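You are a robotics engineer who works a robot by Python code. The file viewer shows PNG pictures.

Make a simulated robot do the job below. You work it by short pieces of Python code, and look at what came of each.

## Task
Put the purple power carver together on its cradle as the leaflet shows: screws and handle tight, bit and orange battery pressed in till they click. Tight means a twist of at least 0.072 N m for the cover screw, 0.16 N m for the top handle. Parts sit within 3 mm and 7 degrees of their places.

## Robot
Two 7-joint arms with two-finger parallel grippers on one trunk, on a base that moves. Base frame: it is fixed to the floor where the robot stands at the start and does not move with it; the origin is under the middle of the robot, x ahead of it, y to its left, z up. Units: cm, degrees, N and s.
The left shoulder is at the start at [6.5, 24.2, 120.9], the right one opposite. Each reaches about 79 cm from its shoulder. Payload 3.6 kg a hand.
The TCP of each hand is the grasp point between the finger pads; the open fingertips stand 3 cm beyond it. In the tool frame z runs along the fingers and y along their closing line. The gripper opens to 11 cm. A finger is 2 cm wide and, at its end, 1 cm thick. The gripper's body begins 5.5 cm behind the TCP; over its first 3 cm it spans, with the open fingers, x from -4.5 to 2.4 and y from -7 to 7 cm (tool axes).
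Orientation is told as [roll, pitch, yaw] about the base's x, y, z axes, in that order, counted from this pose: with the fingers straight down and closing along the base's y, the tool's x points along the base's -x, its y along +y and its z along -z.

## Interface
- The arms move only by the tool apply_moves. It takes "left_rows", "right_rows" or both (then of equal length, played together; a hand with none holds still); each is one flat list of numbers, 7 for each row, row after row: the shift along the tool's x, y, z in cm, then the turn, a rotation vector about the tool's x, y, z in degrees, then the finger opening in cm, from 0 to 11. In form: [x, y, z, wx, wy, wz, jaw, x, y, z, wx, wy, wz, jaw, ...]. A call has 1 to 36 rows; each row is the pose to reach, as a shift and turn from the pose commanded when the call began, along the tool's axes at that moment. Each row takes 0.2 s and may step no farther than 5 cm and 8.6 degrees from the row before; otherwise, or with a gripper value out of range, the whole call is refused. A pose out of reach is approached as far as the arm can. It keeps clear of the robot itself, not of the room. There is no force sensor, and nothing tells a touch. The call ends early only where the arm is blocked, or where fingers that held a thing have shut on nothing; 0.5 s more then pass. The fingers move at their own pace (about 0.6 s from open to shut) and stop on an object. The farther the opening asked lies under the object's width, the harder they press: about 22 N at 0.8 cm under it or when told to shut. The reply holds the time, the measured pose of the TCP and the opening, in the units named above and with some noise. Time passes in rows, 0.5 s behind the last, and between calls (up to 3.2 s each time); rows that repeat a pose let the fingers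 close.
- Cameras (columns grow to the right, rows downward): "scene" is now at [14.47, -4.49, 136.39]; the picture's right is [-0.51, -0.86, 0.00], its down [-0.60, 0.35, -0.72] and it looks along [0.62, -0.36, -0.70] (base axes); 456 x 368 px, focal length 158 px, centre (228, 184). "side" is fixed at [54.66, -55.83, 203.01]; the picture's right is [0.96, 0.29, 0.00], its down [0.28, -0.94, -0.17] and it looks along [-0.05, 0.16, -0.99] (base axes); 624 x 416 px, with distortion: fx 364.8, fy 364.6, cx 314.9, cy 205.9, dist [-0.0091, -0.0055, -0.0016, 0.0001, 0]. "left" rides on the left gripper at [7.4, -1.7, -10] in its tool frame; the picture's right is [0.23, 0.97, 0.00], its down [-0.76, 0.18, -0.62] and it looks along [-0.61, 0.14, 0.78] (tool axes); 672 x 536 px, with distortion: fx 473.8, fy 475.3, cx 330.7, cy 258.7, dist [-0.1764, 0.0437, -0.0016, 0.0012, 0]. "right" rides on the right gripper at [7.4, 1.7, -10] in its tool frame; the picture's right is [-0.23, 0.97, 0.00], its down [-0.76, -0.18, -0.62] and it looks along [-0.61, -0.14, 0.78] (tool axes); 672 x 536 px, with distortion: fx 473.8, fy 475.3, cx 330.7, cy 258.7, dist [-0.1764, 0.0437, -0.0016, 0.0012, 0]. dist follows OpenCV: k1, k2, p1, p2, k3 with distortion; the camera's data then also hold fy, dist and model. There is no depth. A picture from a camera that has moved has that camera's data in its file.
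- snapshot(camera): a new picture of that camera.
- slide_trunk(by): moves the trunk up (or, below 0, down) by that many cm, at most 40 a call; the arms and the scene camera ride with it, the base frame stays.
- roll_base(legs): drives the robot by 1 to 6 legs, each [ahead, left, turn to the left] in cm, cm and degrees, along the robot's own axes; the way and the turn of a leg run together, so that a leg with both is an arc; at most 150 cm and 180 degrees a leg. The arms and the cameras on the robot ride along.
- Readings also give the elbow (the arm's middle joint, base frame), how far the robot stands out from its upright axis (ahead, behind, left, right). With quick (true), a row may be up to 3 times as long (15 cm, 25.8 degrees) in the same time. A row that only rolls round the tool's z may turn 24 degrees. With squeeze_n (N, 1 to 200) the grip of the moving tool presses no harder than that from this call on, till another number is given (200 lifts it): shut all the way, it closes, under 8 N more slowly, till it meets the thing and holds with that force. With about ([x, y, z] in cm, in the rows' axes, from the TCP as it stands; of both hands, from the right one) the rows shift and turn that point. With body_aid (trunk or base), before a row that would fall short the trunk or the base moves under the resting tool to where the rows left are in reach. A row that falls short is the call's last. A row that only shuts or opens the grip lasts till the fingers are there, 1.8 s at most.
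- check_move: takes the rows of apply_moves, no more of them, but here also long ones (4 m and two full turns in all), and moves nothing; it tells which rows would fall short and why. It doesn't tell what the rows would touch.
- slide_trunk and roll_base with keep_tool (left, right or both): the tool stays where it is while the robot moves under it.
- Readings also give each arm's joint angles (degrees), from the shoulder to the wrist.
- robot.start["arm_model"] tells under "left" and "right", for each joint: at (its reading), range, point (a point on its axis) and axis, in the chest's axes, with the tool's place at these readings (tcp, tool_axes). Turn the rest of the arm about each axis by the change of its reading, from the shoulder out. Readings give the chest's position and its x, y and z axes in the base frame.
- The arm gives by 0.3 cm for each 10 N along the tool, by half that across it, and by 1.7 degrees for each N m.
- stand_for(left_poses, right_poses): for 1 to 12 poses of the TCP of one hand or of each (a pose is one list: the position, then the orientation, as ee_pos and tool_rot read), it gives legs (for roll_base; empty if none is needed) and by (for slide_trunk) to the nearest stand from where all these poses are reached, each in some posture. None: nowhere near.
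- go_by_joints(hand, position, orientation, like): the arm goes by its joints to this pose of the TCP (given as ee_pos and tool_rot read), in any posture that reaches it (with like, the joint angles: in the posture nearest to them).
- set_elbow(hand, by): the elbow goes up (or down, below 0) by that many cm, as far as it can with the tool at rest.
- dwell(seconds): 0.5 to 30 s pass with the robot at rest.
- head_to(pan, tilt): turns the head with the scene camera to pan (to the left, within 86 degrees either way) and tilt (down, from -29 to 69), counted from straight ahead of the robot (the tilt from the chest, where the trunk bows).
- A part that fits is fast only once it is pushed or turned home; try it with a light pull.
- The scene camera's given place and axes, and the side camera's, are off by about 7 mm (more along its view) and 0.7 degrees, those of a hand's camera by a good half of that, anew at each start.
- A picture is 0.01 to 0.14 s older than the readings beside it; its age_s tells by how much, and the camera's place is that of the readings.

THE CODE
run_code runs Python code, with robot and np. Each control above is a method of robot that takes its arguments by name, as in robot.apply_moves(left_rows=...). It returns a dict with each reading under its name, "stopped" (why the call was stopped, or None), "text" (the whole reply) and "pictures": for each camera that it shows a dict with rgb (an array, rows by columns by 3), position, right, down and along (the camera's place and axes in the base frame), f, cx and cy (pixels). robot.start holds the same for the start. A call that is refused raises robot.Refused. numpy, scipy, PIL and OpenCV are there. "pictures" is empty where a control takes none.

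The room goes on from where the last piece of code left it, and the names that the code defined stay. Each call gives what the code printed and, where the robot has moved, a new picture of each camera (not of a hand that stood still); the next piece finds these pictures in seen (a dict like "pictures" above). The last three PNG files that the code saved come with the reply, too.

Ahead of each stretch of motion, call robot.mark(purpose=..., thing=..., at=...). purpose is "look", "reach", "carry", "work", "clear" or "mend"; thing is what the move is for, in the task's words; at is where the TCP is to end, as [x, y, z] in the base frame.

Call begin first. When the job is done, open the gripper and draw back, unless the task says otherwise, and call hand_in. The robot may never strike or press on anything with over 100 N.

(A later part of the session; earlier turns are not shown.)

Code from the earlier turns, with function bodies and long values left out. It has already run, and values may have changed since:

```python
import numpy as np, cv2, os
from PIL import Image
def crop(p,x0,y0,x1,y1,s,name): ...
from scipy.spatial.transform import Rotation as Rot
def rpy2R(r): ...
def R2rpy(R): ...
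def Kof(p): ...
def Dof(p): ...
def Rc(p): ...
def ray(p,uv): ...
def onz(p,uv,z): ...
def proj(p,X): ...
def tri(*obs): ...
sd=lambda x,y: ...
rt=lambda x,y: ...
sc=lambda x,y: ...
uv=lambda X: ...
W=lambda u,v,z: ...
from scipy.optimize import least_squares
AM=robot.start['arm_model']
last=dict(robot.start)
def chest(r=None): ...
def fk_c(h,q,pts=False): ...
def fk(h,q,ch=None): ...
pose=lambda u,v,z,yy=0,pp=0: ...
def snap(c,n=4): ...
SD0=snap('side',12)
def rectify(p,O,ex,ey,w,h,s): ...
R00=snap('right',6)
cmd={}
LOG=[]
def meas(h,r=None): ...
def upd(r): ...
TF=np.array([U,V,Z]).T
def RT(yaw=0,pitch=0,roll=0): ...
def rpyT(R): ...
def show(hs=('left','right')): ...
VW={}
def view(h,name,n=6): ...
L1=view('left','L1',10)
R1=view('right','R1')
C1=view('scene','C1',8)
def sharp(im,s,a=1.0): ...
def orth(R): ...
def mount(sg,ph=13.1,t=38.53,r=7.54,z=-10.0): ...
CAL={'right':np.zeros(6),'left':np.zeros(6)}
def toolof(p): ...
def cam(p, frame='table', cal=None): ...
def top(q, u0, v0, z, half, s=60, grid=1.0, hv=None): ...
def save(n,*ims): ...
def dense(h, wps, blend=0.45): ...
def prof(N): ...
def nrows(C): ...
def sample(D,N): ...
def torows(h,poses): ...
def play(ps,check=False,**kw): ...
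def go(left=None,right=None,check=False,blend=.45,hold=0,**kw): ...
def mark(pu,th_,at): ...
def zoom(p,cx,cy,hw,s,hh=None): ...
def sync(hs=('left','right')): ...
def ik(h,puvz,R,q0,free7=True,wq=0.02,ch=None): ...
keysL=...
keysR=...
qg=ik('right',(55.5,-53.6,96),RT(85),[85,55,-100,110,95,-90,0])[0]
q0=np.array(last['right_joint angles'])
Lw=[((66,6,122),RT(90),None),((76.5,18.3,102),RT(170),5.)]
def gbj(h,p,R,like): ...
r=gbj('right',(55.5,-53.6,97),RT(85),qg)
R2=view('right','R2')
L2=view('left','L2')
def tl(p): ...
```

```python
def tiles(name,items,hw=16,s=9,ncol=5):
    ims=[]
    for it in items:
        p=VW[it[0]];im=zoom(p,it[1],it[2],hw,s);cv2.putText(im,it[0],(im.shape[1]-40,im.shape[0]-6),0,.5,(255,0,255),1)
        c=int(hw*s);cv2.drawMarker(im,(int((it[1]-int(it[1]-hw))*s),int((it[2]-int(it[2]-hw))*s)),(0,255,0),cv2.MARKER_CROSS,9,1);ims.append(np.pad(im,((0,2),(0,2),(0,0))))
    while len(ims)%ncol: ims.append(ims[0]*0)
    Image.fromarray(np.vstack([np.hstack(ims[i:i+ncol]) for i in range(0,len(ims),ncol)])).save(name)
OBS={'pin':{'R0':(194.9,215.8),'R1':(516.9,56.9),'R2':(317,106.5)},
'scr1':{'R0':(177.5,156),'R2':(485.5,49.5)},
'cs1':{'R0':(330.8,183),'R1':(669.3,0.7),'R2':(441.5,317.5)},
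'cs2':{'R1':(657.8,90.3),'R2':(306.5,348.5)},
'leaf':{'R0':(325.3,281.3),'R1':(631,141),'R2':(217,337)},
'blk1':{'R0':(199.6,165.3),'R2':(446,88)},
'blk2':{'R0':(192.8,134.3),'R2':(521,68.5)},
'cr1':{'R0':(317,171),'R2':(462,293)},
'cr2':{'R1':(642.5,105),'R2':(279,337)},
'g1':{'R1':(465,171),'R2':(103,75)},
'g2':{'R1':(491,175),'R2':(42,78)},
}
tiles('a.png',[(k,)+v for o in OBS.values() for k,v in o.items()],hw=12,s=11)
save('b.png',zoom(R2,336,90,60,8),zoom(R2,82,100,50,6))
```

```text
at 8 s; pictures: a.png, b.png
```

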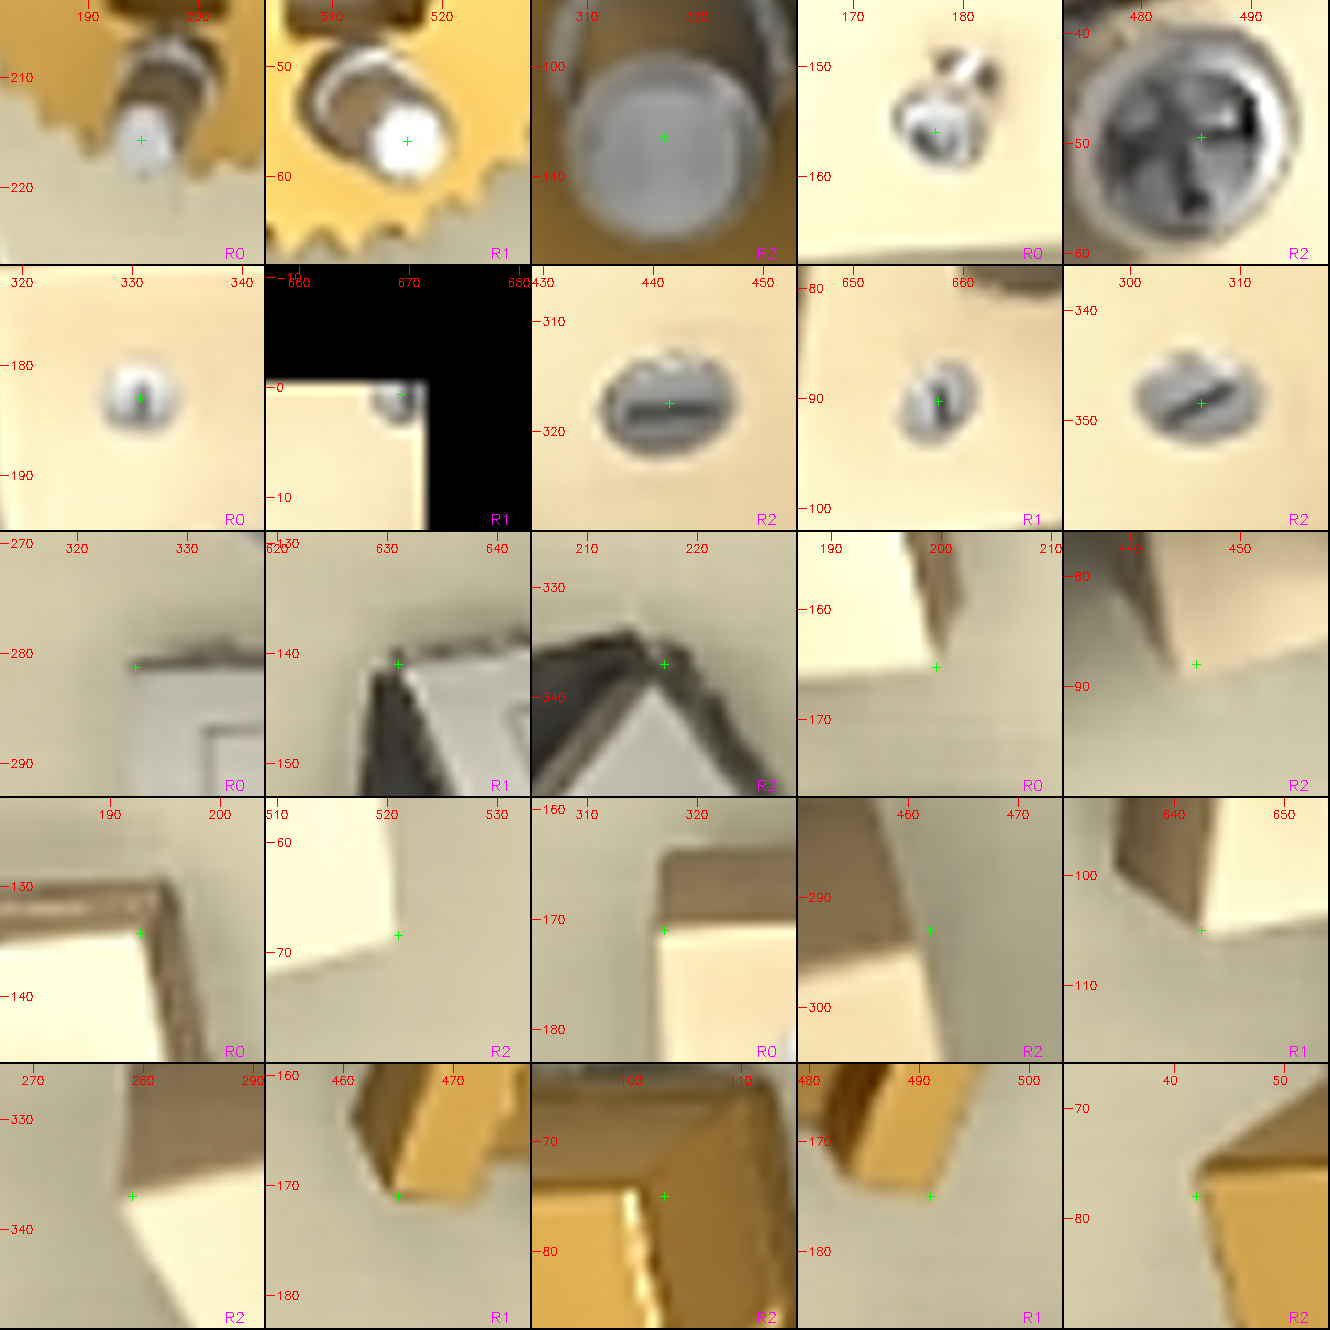

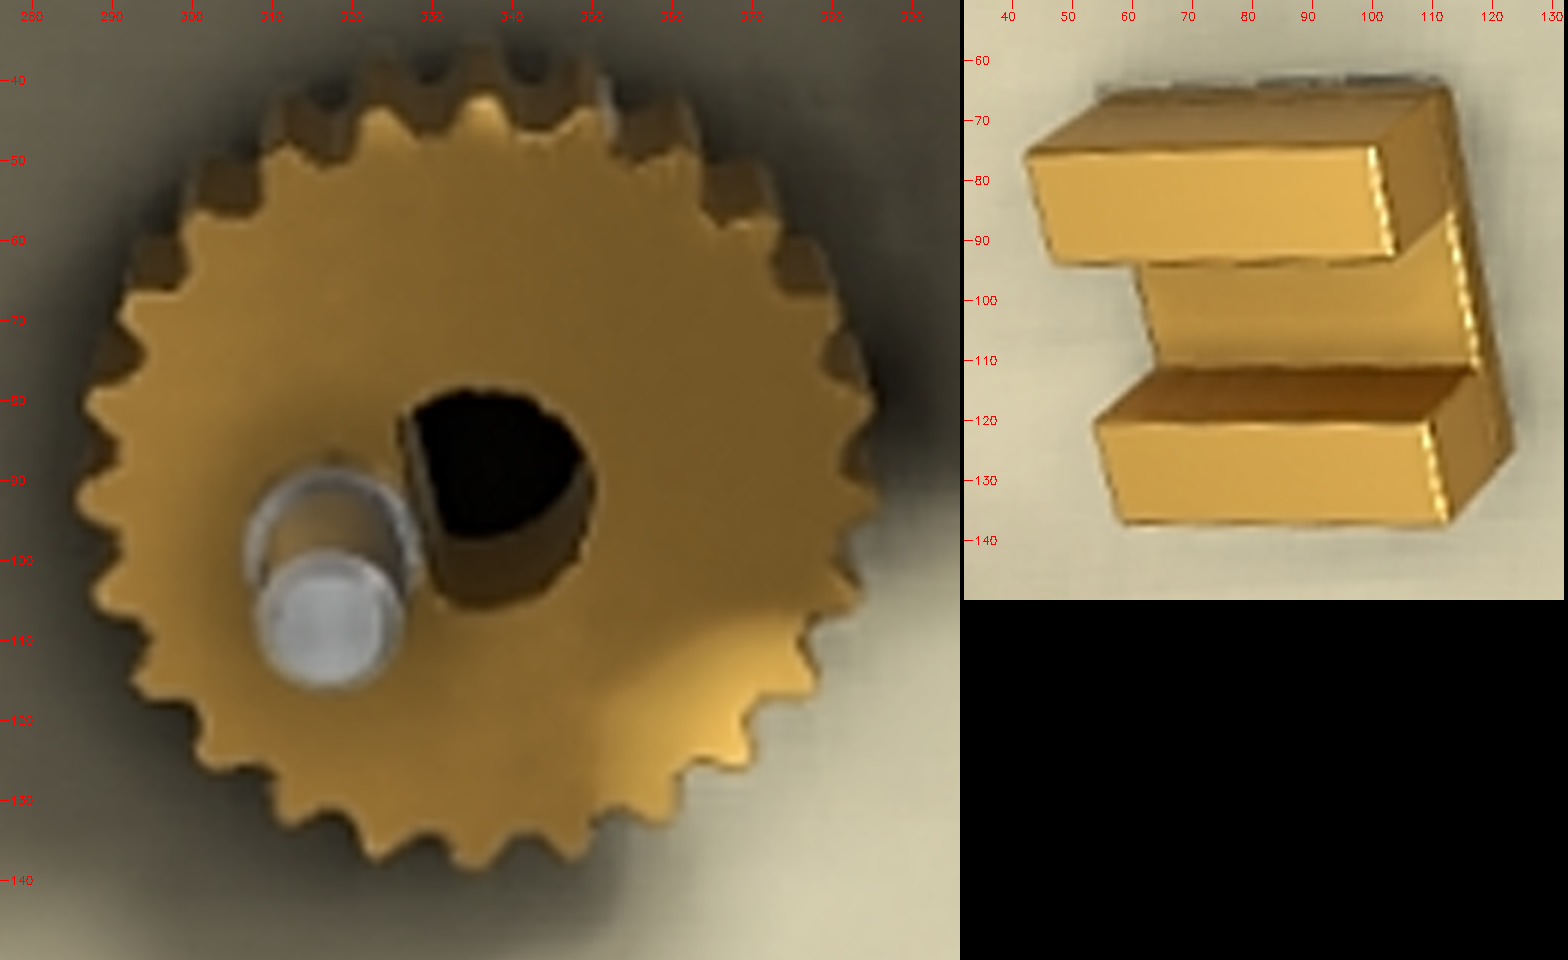

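```python
OBS={'pin':{'R0':(195.0,215.8),'R1':(516.9,56.9),'R2':(316.9,107.7)},
'scr1':{'R0':(177.6,156.2),'R2':(483.6,50.8)},
'cs1':{'R0':(330.7,183.2),'R2':(441.3,318.1)},
'cs2':{'R1':(657.9,90.6),'R2':(306.3,348.6)},
'leaf':{'R0':(324.8,281.5),'R1':(631.2,141.4),'R2':(216.2,338.4)},
'blk1':{'R0':(199.9,165.4),'R2':(444.5,89.7)},
'blk2':{'R0':(193,134),'R2':(520.8,69)},
'cr1':{'R0':(316.4,170.7),'R2':(460.8,294.8)},
'cr2':{'R1':(642.6,105.4),'R2':(277.8,337.7)},
'g1':{'R1':(464.7,171.3),'R2':(42.5,75.5)},
'g2':{'R1':(491.2,175),'R2':(58,137.5)},
}
FING={'right':[((1,1),10.99,(533,124.5)),((-1,1),10.99,(532.3,183.5)),((1,-1),10.99,(168.5,201.3)),((-1,-1),10.99,(192.5,249))],'left':[]}
def fproj(q,X):
    c=(np.asarray(X,float)-q['position'])@Rc(q);x=c[...,0]/c[...,2];y=c[...,1]/c[...,2];k1,k2,p1,p2,k3=Dof(q)
    r2=x*x+y*y;g=1+k1*r2+k2*r2*r2
    return np.stack([q['f']*(x*g+2*p1*x*y+p2*(r2+2*x*x))+q['cx'],q.get('fy',q['f'])*(y*g+p1*(r2+2*y*y)+2*p2*x*y)+q['cy']],-1)
PT={}
def ba(fw=1.0,verbose=True,apply=True):
    names=[k for k in OBS if len(OBS[k])>=2]
    X0=np.array([tri(*[(cam(VW[v]),x) for v,x in OBS[k].items()])[0] for k in names])
    vs=sorted({v for k in names for v in OBS[k]})
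    def f(x,det=False):
        cal={'right':x[:6],'left':x[6:12]};a,zt,dw=x[12:15];X=x[15:].reshape(-1,3)
        cs={v:cam(VW[v],cal=cal[VW[v]['hand']]) for v in vs};res=[];lab=[]
        for i,k in enumerate(names):
            for v,o in OBS[k].items(): res.append((fproj(cs[v],X[i])-o)/.5);lab.append((k,v))
        for h,ref in(('right',R1),('left',L1)):
            q=cam(ref,'tool',cal[h])
            for (sx,sy),w,o in FING[h]: res.append((fproj(q,[sx*(1+a),sy*(w/2+dw),3+zt])-o)/.7*fw);lab.append(('fing',h))
        if det: return lab,res
        return np.r_[np.ravel(res),x[:3]/.4,x[3:6]/.4,x[6:9]/.4,x[9:12]/.4,a/.03,zt/.04,dw/.02]
    s=least_squares(f,np.r_[CAL['right'],CAL['left'],0,0,0,X0.ravel()],loss='soft_l1',f_scale=2)
    sg=np.sqrt(np.diag(np.linalg.inv(s.jac.T@s.jac)))
    print('right',s.x[:6],'+-',sg[:6]);print('left',s.x[6:12],'+-',sg[6:12],'fing',s.x[12:15])
    lab,res=f(s.x,True);print('rms px',np.sqrt(np.mean(np.square(res)))*.5,[(l,np.round(r*.5,1).tolist()) for l,r in zip(lab,res) if np.abs(r).max()>2])
    if apply:
        CAL['right']=s.x[:6];CAL['left']=s.x[6:12]
        for i,k in enumerate(names): PT[k]=s.x[15+3*i:18+3*i]
    if verbose: print({k:np.round(s.x[15+3*i:18+3*i],2).tolist() for i,k in enumerate(names)})
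ba(0,apply=False);ba()
```

```text
right [-0.11 -0.59  0.   -0.05  0.09  0.37] +- [0.12 0.15 0.4  0.19 0.19 0.07]
left [-0. -0.  0.  0.  0.  0.] +- [0.4 0.4 0.4 0.4 0.4 0.4] fing [-0. -0. -0.]
rms px 0.15213404645068934 []
{'pin': [56.66, -53.68, 86.99], 'scr1': [49.24, -53.95, 86.95], 'cs1': [53.8, -38.26, 86.25], 'cs2': [62.79, -38.35, 86.29], 'leaf': [69.04, -39.76, 84.86], 'blk1': [51.01, -52.27, 85.72], 'blk2': [47.41, -52.24, 85.71], 'cr1': [52.31, -39.71, 86.1], 'cr2': [64.23, -39.81, 86.18], 'g1': [68.19, -59.32, 86.12], 'g2': [69.17, -56.47, 86.35]}
right [-0.18 -0.7   0.69  0.01  0.24  0.35] +- [0.04 0.03 0.06 0.08 0.06 0.05]
left [-0.  0.  0. -0. -0. -0.] +- [0.4 0.4 0.4 0.4 0.4 0.4] fing [-0.03 -0.01  0.01]
rms px 0.20281642672250802 []
{'pin': [56.71, -53.62, 86.26], 'scr1': [49.29, -53.9, 86.26], 'cs1': [53.82, -38.22, 85.56], 'cs2': [62.84, -38.22, 85.53], 'leaf': [69.07, -39.67, 84.14], 'blk1': [51.06, -52.21, 85.02], 'blk2': [47.45, -52.19, 85.02], 'cr1': [52.34, -39.66, 85.41], 'cr2': [64.28, -39.69, 85.42], 'g1': [68.29, -59.24, 85.34], 'g2': [69.24, -56.39, 85.61]}
at 8 s; pictures: none, as the robot has not moved
```

```python
from scipy.ndimage import map_coordinates, gaussian_filter1d
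def Rz(a): a=np.radians(a);return np.array([[np.cos(a),-np.sin(a),0],[np.sin(a),np.cos(a),0],[0,0,1]])
def circ(c,r,a0=0,a1=360,n=36):
    t=np.radians(np.linspace(a0,a1,n));return np.array(c,float)+np.c_[r*np.cos(t),r*np.sin(t),0*t]
def seg(a,b,n=12,m=0.08):
    t=np.linspace(m,1-m,n)[:,None];return np.array(a,float)*(1-t)+np.array(b,float)*t
def place(curves,o,yaw): return [c@Rz(yaw).T+np.array(o,float) for c in curves]
def edges(q,curves,rng,thr=4):
    im=q['rgb'].astype(np.float32);out=[]
    for c in curves:
        x=fproj(q,c);t=np.gradient(x,axis=0);t/=np.linalg.norm(t,axis=1)[:,None]+1e-9;n=np.c_[-t[:,1],t[:,0]]
        d=np.arange(-rng-2,rng+2.01,.25);S=x[:,None]+n[:,None]*d[None,:,None]
        g=np.sqrt(sum(gaussian_filter1d(map_coordinates(im[...,k],[S[...,1],S[...,0]],order=1,mode='nearest'),2.5,axis=1,order=1)**2 for k in range(3)))*4
        gw=g*np.exp(-.5*(d/(rng*.9))**2);gw[:,np.abs(d)>rng]=0
        pk=(g>=np.roll(g,1,1))&(g>=np.roll(g,-1,1));i=np.argmax(gw*pk,1);ar=np.arange(len(i));i=np.clip(i,1,len(d)-2)
        a,b,cc=g[ar,i-1],g[ar,i],g[ar,i+1];dd=d[i]+.25*np.clip(.5*(a-cc)/(a-2*b+cc-1e-9),-1,1)
        ok=(b>thr)&(np.abs(dd)<=rng)&(x[:,0]>2)&(x[:,1]>2)&(x[:,0]<im.shape[1]-3)&(x[:,1]<im.shape[0]-3)
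        out.append((x+n*dd[:,None],n,ok))
    return out
def efit(model,x0,sig,qs,rngs=(5,3,2,1.5),thr=4,name=None,s=None,pr=True):
    # model(x,i) -> curves seen in view i
    x0=np.array(x0,float);sig=np.array(sig,float);x=x0.copy()
    for rng in rngs:
        E=[edges(q,model(x,i),rng,thr) for i,q in enumerate(qs)]
        EE=[[np.concatenate([e[k] for e in Ei]) for k in range(3)] for Ei in E]
        def f(y):
            r=[(((fproj(q,np.concatenate(model(y,i)))-EE[i][0])*EE[i][1]).sum(1))[EE[i][2]]/.6 for i,q in enumerate(qs)]
            return np.r_[np.concatenate(r),(y-x0)/sig]
        def rho(z):
            o=np.array([np.log1p(z),1/(1+z),-1/(1+z)**2]);k=len(x0);o[0,-k:]=z[-k:];o[1,-k:]=1;o[2,-k:]=0;return o
        so=least_squares(f,x,loss=rho,f_scale=max(1,rng/2),x_scale=np.minimum(sig,1));x=so.x
    sg=np.sqrt(np.diag(np.linalg.inv(so.jac.T@so.jac)))
    if pr: print('fit',np.round(x,3).tolist(),'\n  +-',np.round(sg,3).tolist(),'med px',round(float(np.median(np.abs(so.fun[:-len(x)])))*.6,2),'n',len(so.fun))
    if name: save(name,*[draw(q,model(x,i),s,E[i]) for i,q in enumerate(qs)])
    return x
def draw(q,curves,s=None,E=None,size=520):
    xs=[fproj(q,c) for c in curves];A=np.concatenate(xs);lo=A.min(0)-8;hi=A.max(0)+8;c=(lo+hi)/2;hw=np.ceil((hi-lo)/2)
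    s=s or size/2/hw.max();im=zoom(q,c[0],c[1],hw[0],s,hw[1]);o=np.array([int(c[0]-hw[0]),int(c[1]-hw[1])])
    for x in xs:
        for pt in x: cv2.circle(im,tuple(((pt-o)*s*8).astype(int)),10,(0,255,0),-1,cv2.LINE_AA,3)
    return im
def gear_m(x,i):
    u,v,z,yaw,rt_,rh,fl,hp,e,rp=x
    t=np.radians(np.arange(0,360,1.5));r=rt_-.12+.12*np.cos(24*t)
    a=np.degrees(np.arccos(fl/rh));h=np.sqrt(rh**2-fl**2)
    return place([np.c_[r*np.cos(t),r*np.sin(t),0*t],circ((0,0,0),rh,a+5,355-a),seg((fl,-h,0),(fl,h,0)),circ((e,0,hp),rp)],(u,v,z),yaw)
g=onz(cam(R2),(335.7,92.3),84.66);print(g)
xg=efit(gear_m,[g[0],g[1],84.66,-3,2.2,.66,.38,1.55,.9,.39],[.3,.3,.3,10,.1,.05,.05,.2,.1,.05],[cam(R2),cam(R1),cam(R00)],rngs=(3,2,1.5,1.5),name='a.png')
```

```text
[ 55.87 -53.49  84.66]
fit [55.852, -53.525, 84.777, -3.546, 2.303, 0.656, 0.39, 1.353, 0.921, 0.348] 
  +- [0.004, 0.004, 0.01, 0.096, 0.003, 0.006, 0.011, 0.027, 0.009, 0.006] med px 0.29 n 976
at 8 s; pictures: a.png
```

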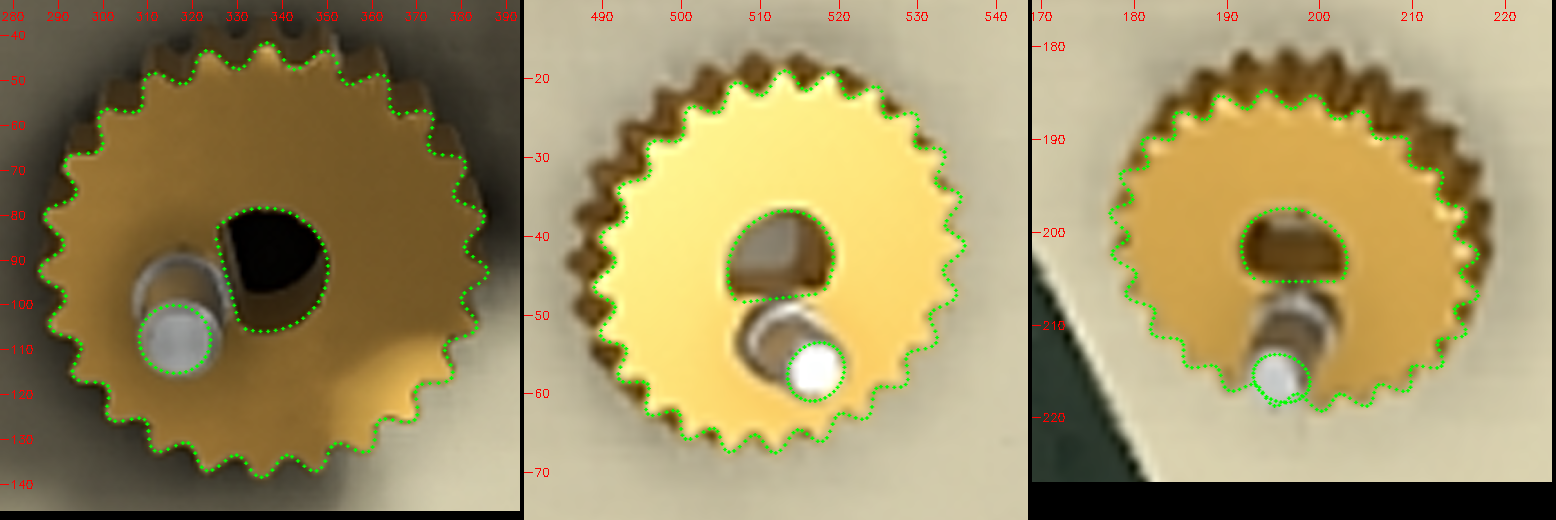

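```python
def grip(h,w,**kw):
    r=play({h:[(cmd[h][0],cmd[h][1],w)]},**kw);return r
mark('reach','gear',(55.85,-53.53,87.05))
r=go(right=[((55.8,-53.58,90.5),RT(79),6.,3.),((55.8,-53.58,87.1),None,None,1.6)])
R3=view('right','R3');tl(R3)
xg=efit(gear_m,xg,[.3,.3,.3,10,.1,.05,.05,.2,.1,.05],[cam(R3),cam(R2),cam(R1)],rngs=(3,2,1.5,1.5),name='a.png')
```

```text
t 10.0 stopped None
right uvz [ 55.88 -53.51  86.95] rpyT [-0.1  0.  79.2] w 6.01 err [ 0.08  0.07 -0.15] [-0.02 -0.1   0.2 ] 
   q [77.0, 65.0, -98.2, 126.2, 92.4, -88.3, 12.2] elb [ 42.14 -77.37 114.75]
tool [ 55.76 -53.62  87.01] [-0.14  0.07 79.1 ] vs cmd [-0.04 -0.04 -0.09] [-0.1  -0.13  0.1 ] w 6.01
fit [55.868, -53.487, 84.665, -3.527, 2.312, 0.663, 0.39, 1.378, 0.924, 0.346] 
  +- [0.005, 0.01, 0.027, 0.1, 0.004, 0.006, 0.01, 0.029, 0.009, 0.006] med px 0.29 n 661
at 10 s; pictures: scene, right, side, a.png
```

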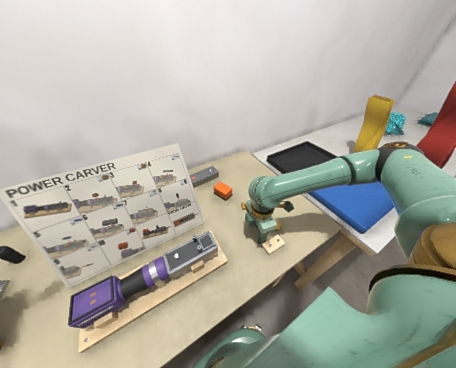

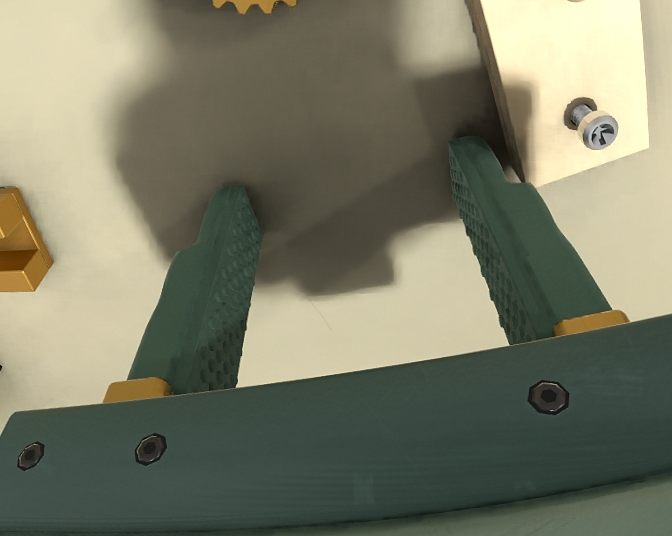

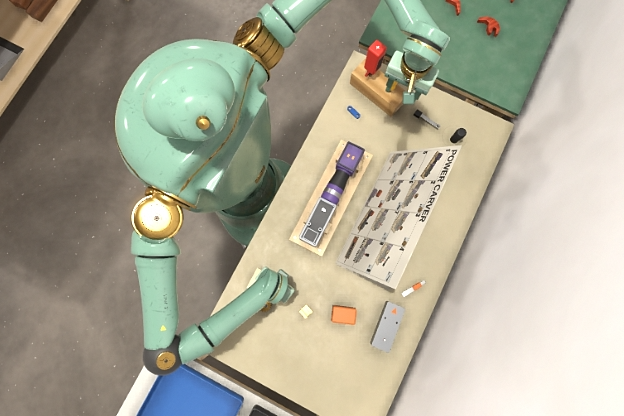

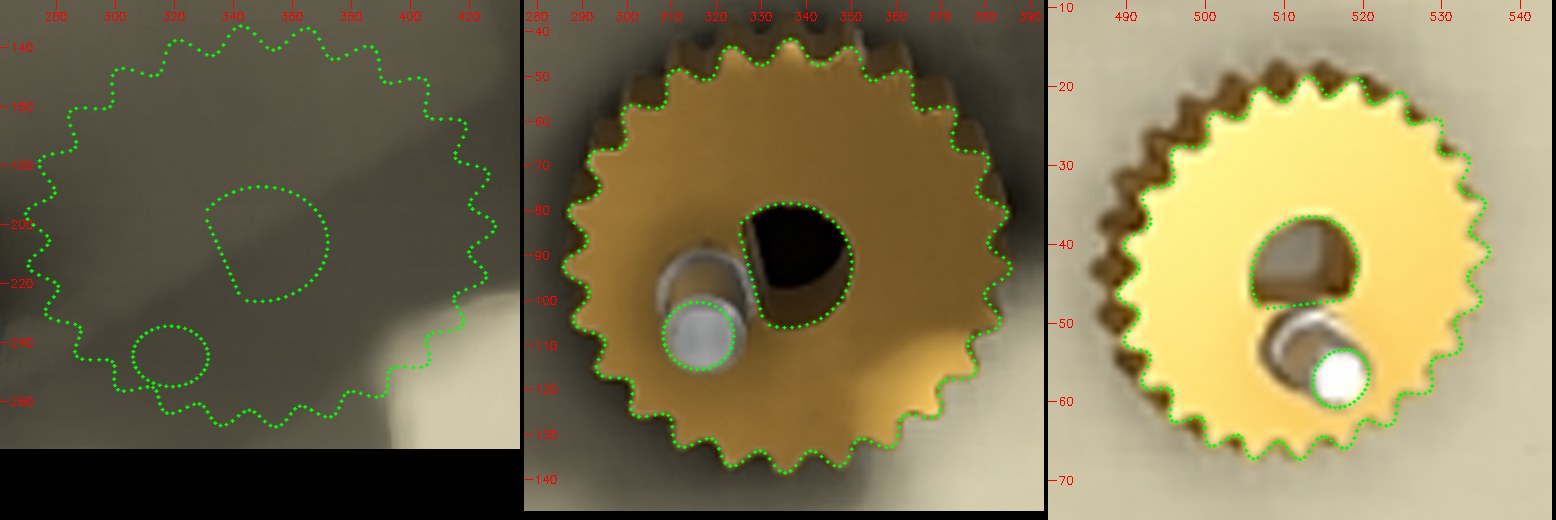

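```python
C3=view('scene','C3');S3=view('side','S3')
for px in[(222,5),(243,12),(268,13),(290,7)]: print(onz(cam(R3),px,84.75))
save('a.png',zoom(C1,255,225,50,6),zoom(C3,255,225,50,6))
save('b.png',zoom(SD0,280,300,50,6),zoom(S3,280,300,50,6))
save('c.png',zoom(R3,255,20,60,6,30),zoom(R3,590,125,40,8))
print(LOG[-1]['text'])
```

```text
[ 56.36 -59.79  84.75]
[ 56.   -59.44  84.75]
[ 55.49 -59.16  84.75]
[ 54.97 -59.07  84.75]
t: 10.0
left_ee_pos: [63.68, -5.67, 116.8]
left_tool_rot: [0.2, 0.0, 79.3]
left_width: 5.98
left_joint angles: [136.1, 60.3, -111.7, 106.5, -109.3, 119.7, -87.2]
left_elbow: [45.0, 15.74, 131.27]
right_ee_pos: [45.08, -62.88, 86.95]
right_tool_rot: [-0.1, 0.0, 68.6]
right_width: 6.01
right_joint angles: [77.0, 65.0, -98.2, 126.2, 92.4, -88.3, 12.2]
right_elbow: [27.19, -83.8, 114.75]
right joints allow a turn about the tool's z of: [160.0, -180.0]
trunk travel left (down, up): [-32.5, 43.8]
robot x, y, heading: [15.46, -29.18, -10.4]
stands out: [49.1, 31.3, 57.2, 57.8]
chest position: [19.77, -30.37, 121.06]
chest axes: [[0.9761, -0.1768, -0.1267], [0.1782, 0.984, 0.0], [0.1247, -0.0226, 0.9919]]
head pan, tilt: [-30.6, 44.2]
at 10 s; pictures: a.png, b.png, c.png
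```

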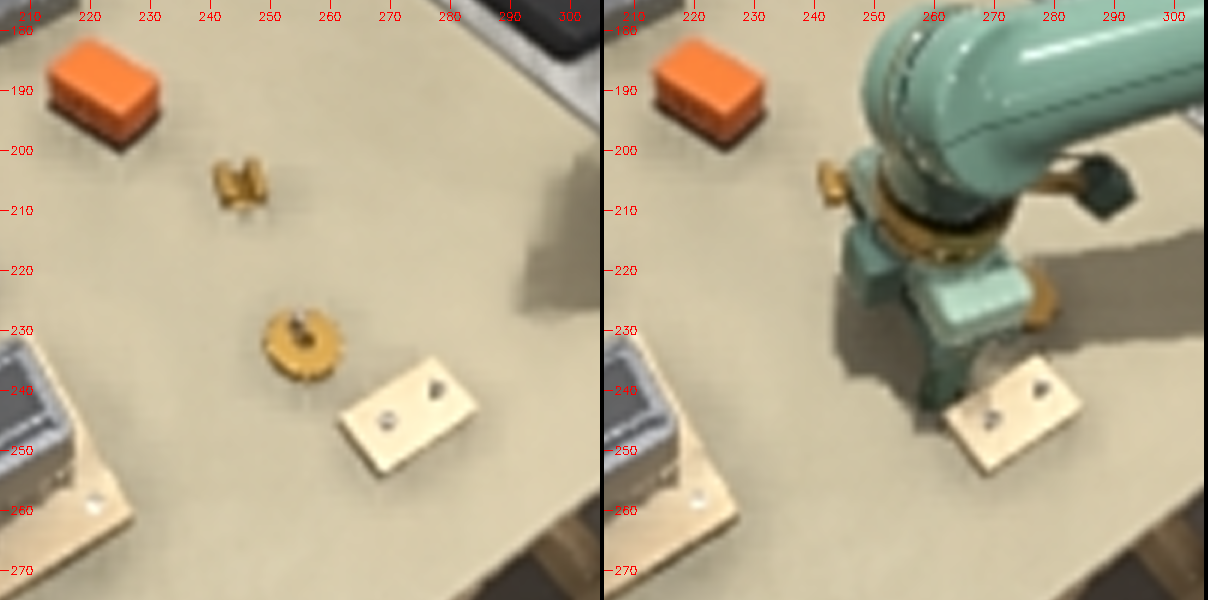

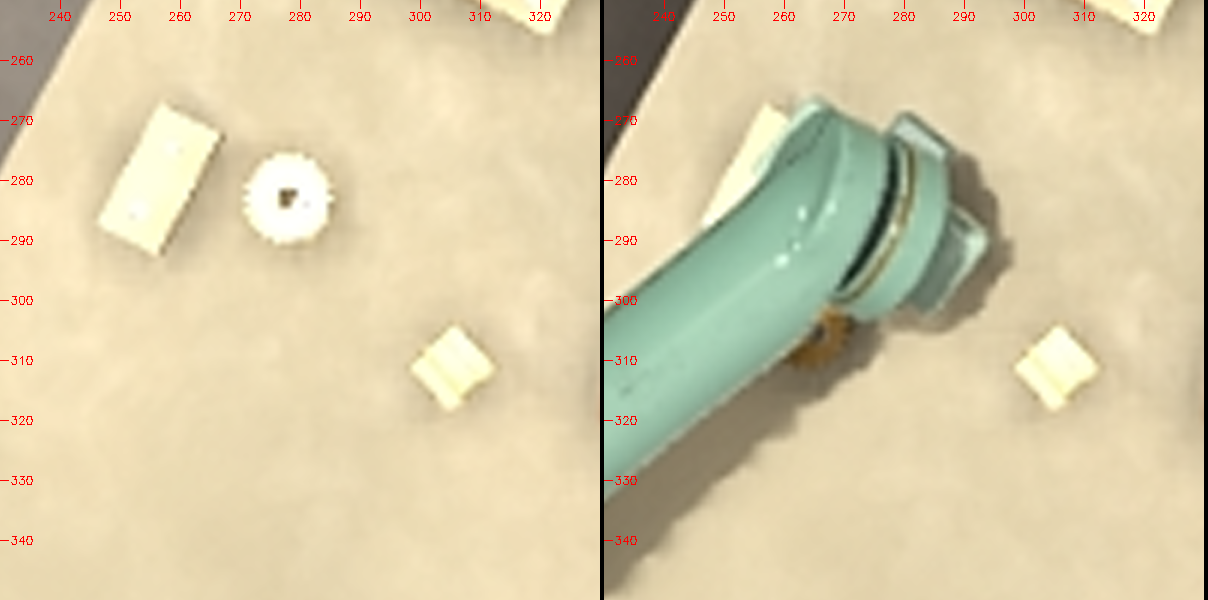

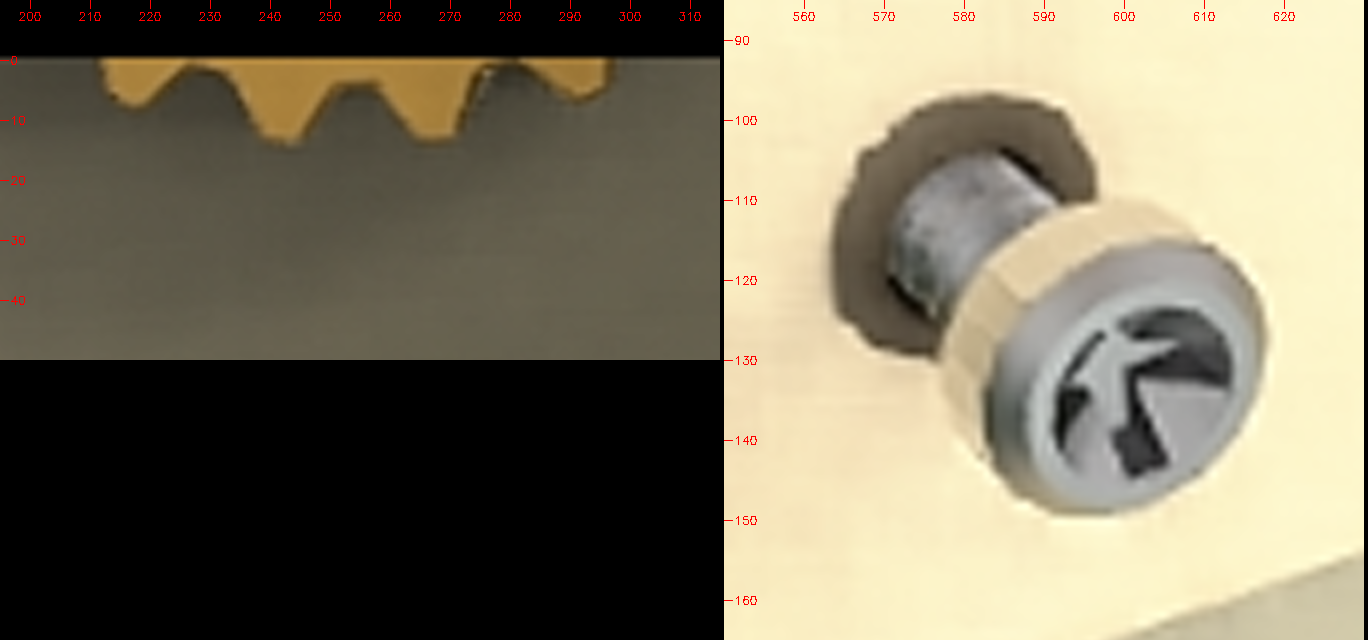

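```python
mark('mend','gear',(54.8,-61.4,91))
r=go(right=[((55.7,-54.5,91),None,6.6,3.),((54.8,-61.4,91),None,None,3.5)])
R4=view('right','R4');tl(R4)
save('a.png',top(cam(R4),54.8,-61.4,84.75,4,80))
```

```text
t 11.3 stopped None
right uvz [ 54.73 -61.47  90.99] rpyT [-0.1  0.  79.2] w 6.59 err [-0.07 -0.07 -0.01] [-0.02 -0.1   0.2 ] 
   q [79.9, 80.9, -94.6, 128.0, 100.1, -88.9, -3.3] elb [ 34.85 -80.83 118.21]
tool [ 54.69 -61.43  90.89] [-0.11 -0.07 79.05] vs cmd [-0.11 -0.03 -0.11] [ 0.04 -0.12  0.05] w 6.59
at 11 s; pictures: scene, right, side, a.png
```

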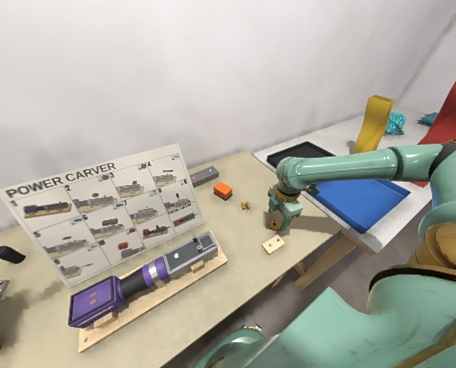

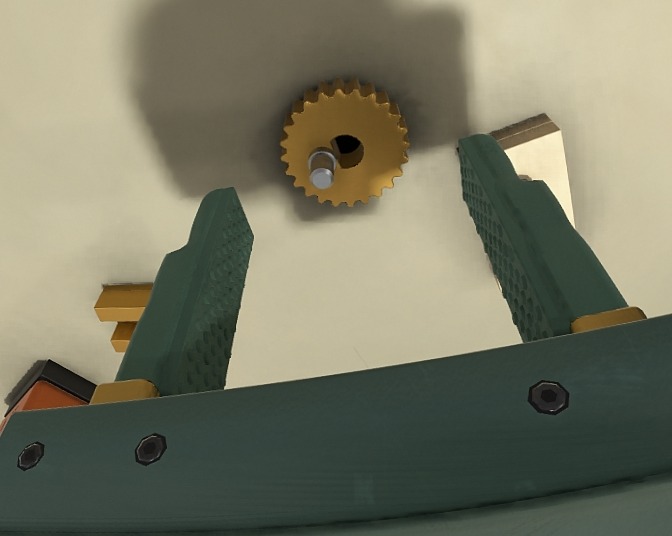

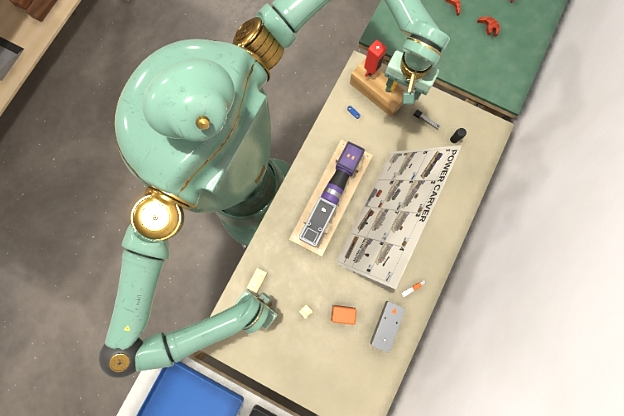

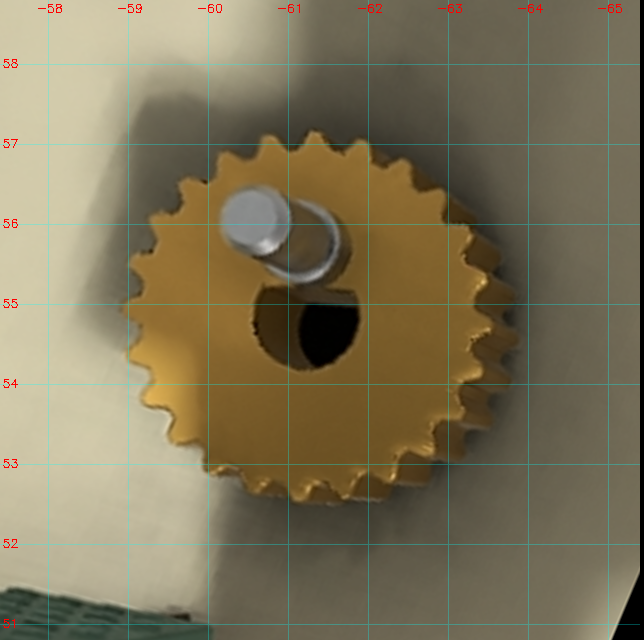

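```python
SG=[.3,.3,.3,10,.002,.05,.05,.2,.1,.05]
xg=efit(gear_m,[54.84,-61.22,84.75,-3.5,2.3,.656,.39,1.36,.92,.35],SG,[cam(R4)],rngs=(3,2,1.5,1.5))
mark('reach','gear',(54.84,-61.22,87.1))
r=go(right=[((54.92,-61.19,87.18),None,None,1.8)])
R5=view('right','R5');tl(R5)
px=fproj(cam(R5),[54.84-1.4,-61.22,84.75]).astype(int);col=R5['rgb'][px[1],px[0]].astype(int);print(col)
if col[0]>col[2]+40:
    xg=efit(gear_m,xg,SG,[cam(R5)],rngs=(4,2,1.5,1.5))
    r=grip('right',3.6)
    R6=view('right','R6');tl(R6)
    xg=efit(gear_m,xg,SG,[cam(R6)],rngs=(4,2,1.5,1.5),name='a.png')
```

```text
fit [54.822, -61.286, 84.878, -2.6, 2.3, 0.658, 0.372, 1.348, 0.871, 0.398] 
  +- [0.005, 0.01, 0.023, 0.086, 0.002, 0.005, 0.01, 0.013, 0.008, 0.005] med px 0.24 n 330
t 13.0 stopped None
right uvz [ 54.9  -61.19  87.18] rpyT [-0.1  0.  79.2] w 6.59 err [-0.02 -0.    0.  ] [-0.02 -0.1   0.2 ] 
   q [75.1, 77.7, -96.4, 124.5, 93.0, -83.0, -4.2] elb [ 35.89 -79.98 117.04]
tool [ 54.92 -61.15  87.18] [-0.14  0.01 79.13] vs cmd [-0.    0.04  0.  ] [-0.04 -0.14  0.13] w 6.59
[91 68 29]
fit [54.863, -61.323, 84.959, -2.559, 2.3, 0.658, 0.369, 1.377, 0.873, 0.403] 
  +- [0.004, 0.009, 0.016, 0.087, 0.002, 0.006, 0.008, 0.009, 0.006, 0.003] med px 0.35 n 330
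t 13.7 stopped None
right uvz [ 55.02 -61.05  87.21] rpyT [-0.2  0.1 79.2] w 4.42 err [0.1  0.14 0.03] [-0.14 -0.18  0.2 ] 
   q [75.2, 77.7, -96.4, 124.5, 93.1, -83.1, -4.1] elb [ 35.89 -79.98 117.04]
tool [ 54.83 -61.09  87.26] [-0.23  0.09 79.22] vs cmd [-0.09  0.1   0.08] [-0.13 -0.2   0.22] w 4.42
fit [54.841, -61.269, 84.954, -2.408, 2.3, 0.651, 0.37, 1.386, 0.872, 0.403] 
  +- [0.004, 0.01, 0.017, 0.085, 0.002, 0.007, 0.009, 0.009, 0.006, 0.003] med px 0.37 n 326
at 14 s; pictures: scene, right, side, a.png
```

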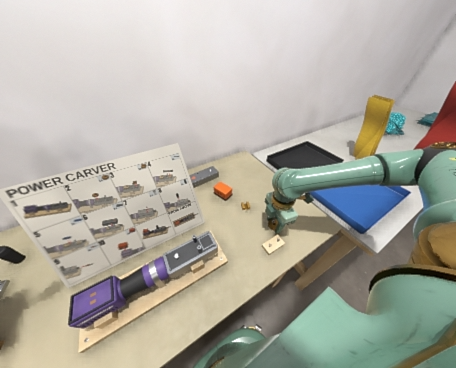

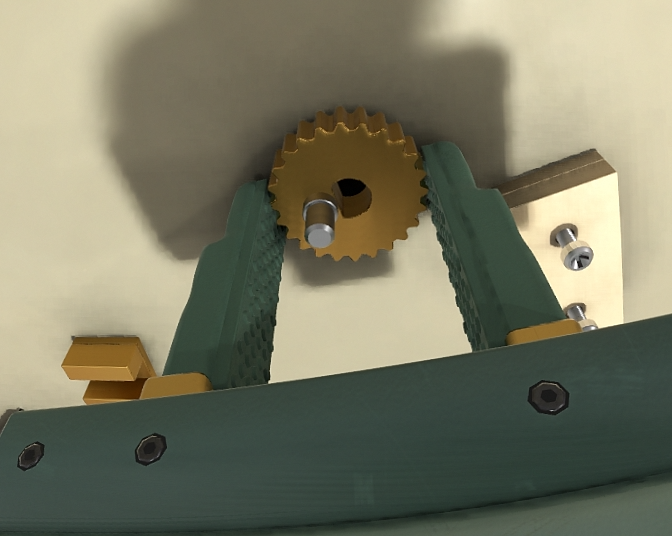

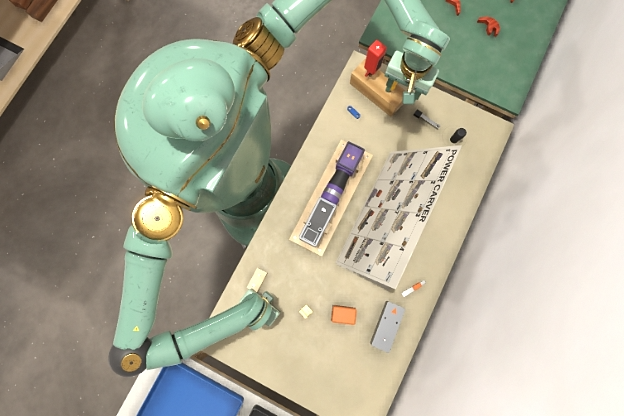

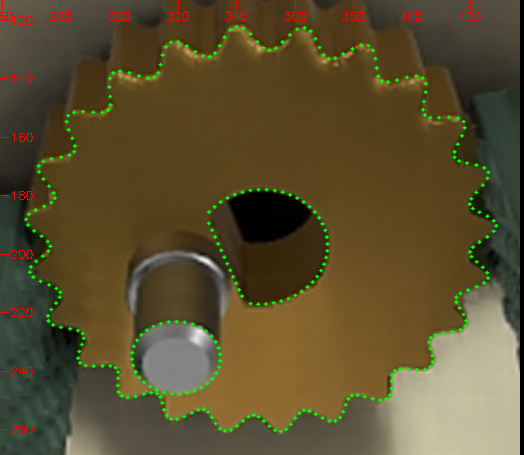

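```python
def onu(q,px,u):
    o,d=ray(q,px);return o+d*(u-o[0])/d[0]
q=cam(R00);f7=lambda x,y:(320+x/7-.43,180+y/7-.43)
print('shaft',onu(q,f7(858,500),58.33),'posts',onu(q,f7(458,495),56.5),onu(q,f7(451,695),60.15),'seat',onu(q,f7(371,485),58.33))
mark('carry','gear',(58.3,-27.2,94))
r=go(right=[((55.3,-60,96),RT(68),None),((57,-48,102),RT(45),None),((58.3,-33,102),RT(15),None)])
R7=view('right','R7');tl(R7)
```

```text
shaft [ 58.33 -27.06  92.38] posts [ 56.5  -33.16  94.24] [ 60.15 -33.17  94.23] seat [ 58.33 -34.14  91.55]
t 16.4 stopped None
right uvz [ 58.41 -32.96 102.03] rpyT [ 0.1  0.  14.8] w 4.42 err [0.11 0.04 0.03] [ 0.1   0.03 -0.2 ] 
   q [106.5, 26.6, -99.4, 118.5, 124.5, -97.6, 106.0] elb [ 55.97 -61.7  125.28]
tool [ 58.43 -32.88 102.12] [ 0.12 -0.08 14.82] vs cmd [0.13 0.12 0.12] [ 0.14 -0.05 -0.18] w 4.42
at 16 s; pictures: scene, right, side
```

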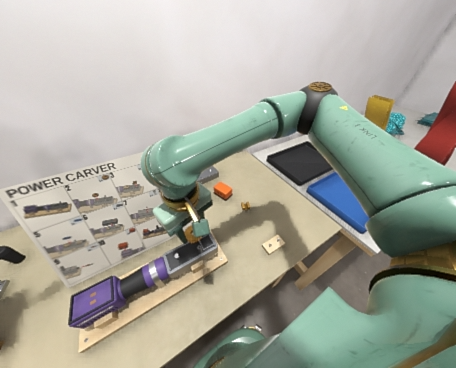

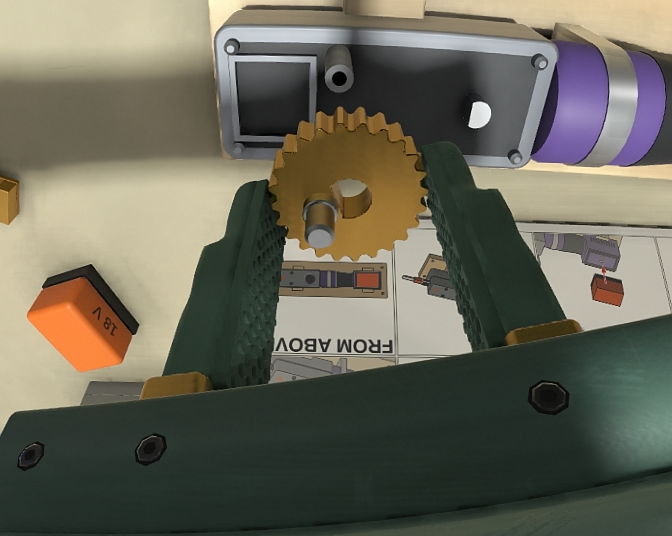

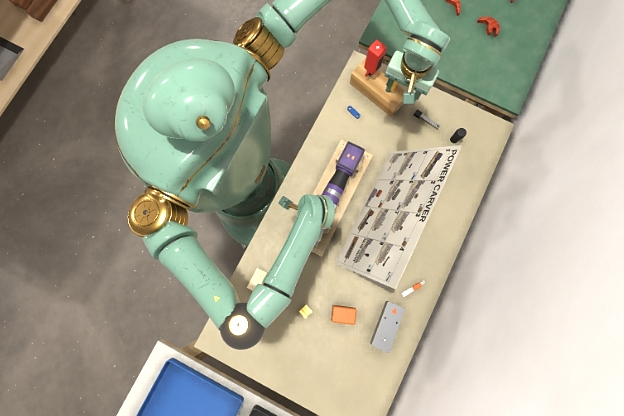

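```python
save('a.png',zoom(R7,385,95,180,4.4,85))
OBS.update({'cpNF':{'R0':(339.6,232.8),'R7':(231,51)},'cpRF':{'R0':(467.3,228.4),'R7':(543.5,66)},'cpRB':{'R0':(461.5,263.5),'R7':(519,163)},'cpNB':{'R0':(340.5,268),'R7':(236,156)},
'post1':{'R0':(385,250.3),'R7':(339.5,78.5)}})
ks=['cpNF','cpRF','cpRB','cpNB','post1']
tiles('b.png',[(v,)+OBS[k][v] for v in('R0','R7') for k in ks],hw=12,s=11)
Image.fromarray(zoom(R7,450,310,190,4,90)[::-1,::-1].copy()).save('c.png')
```

```text
at 16 s; pictures: a.png, b.png, c.png
```

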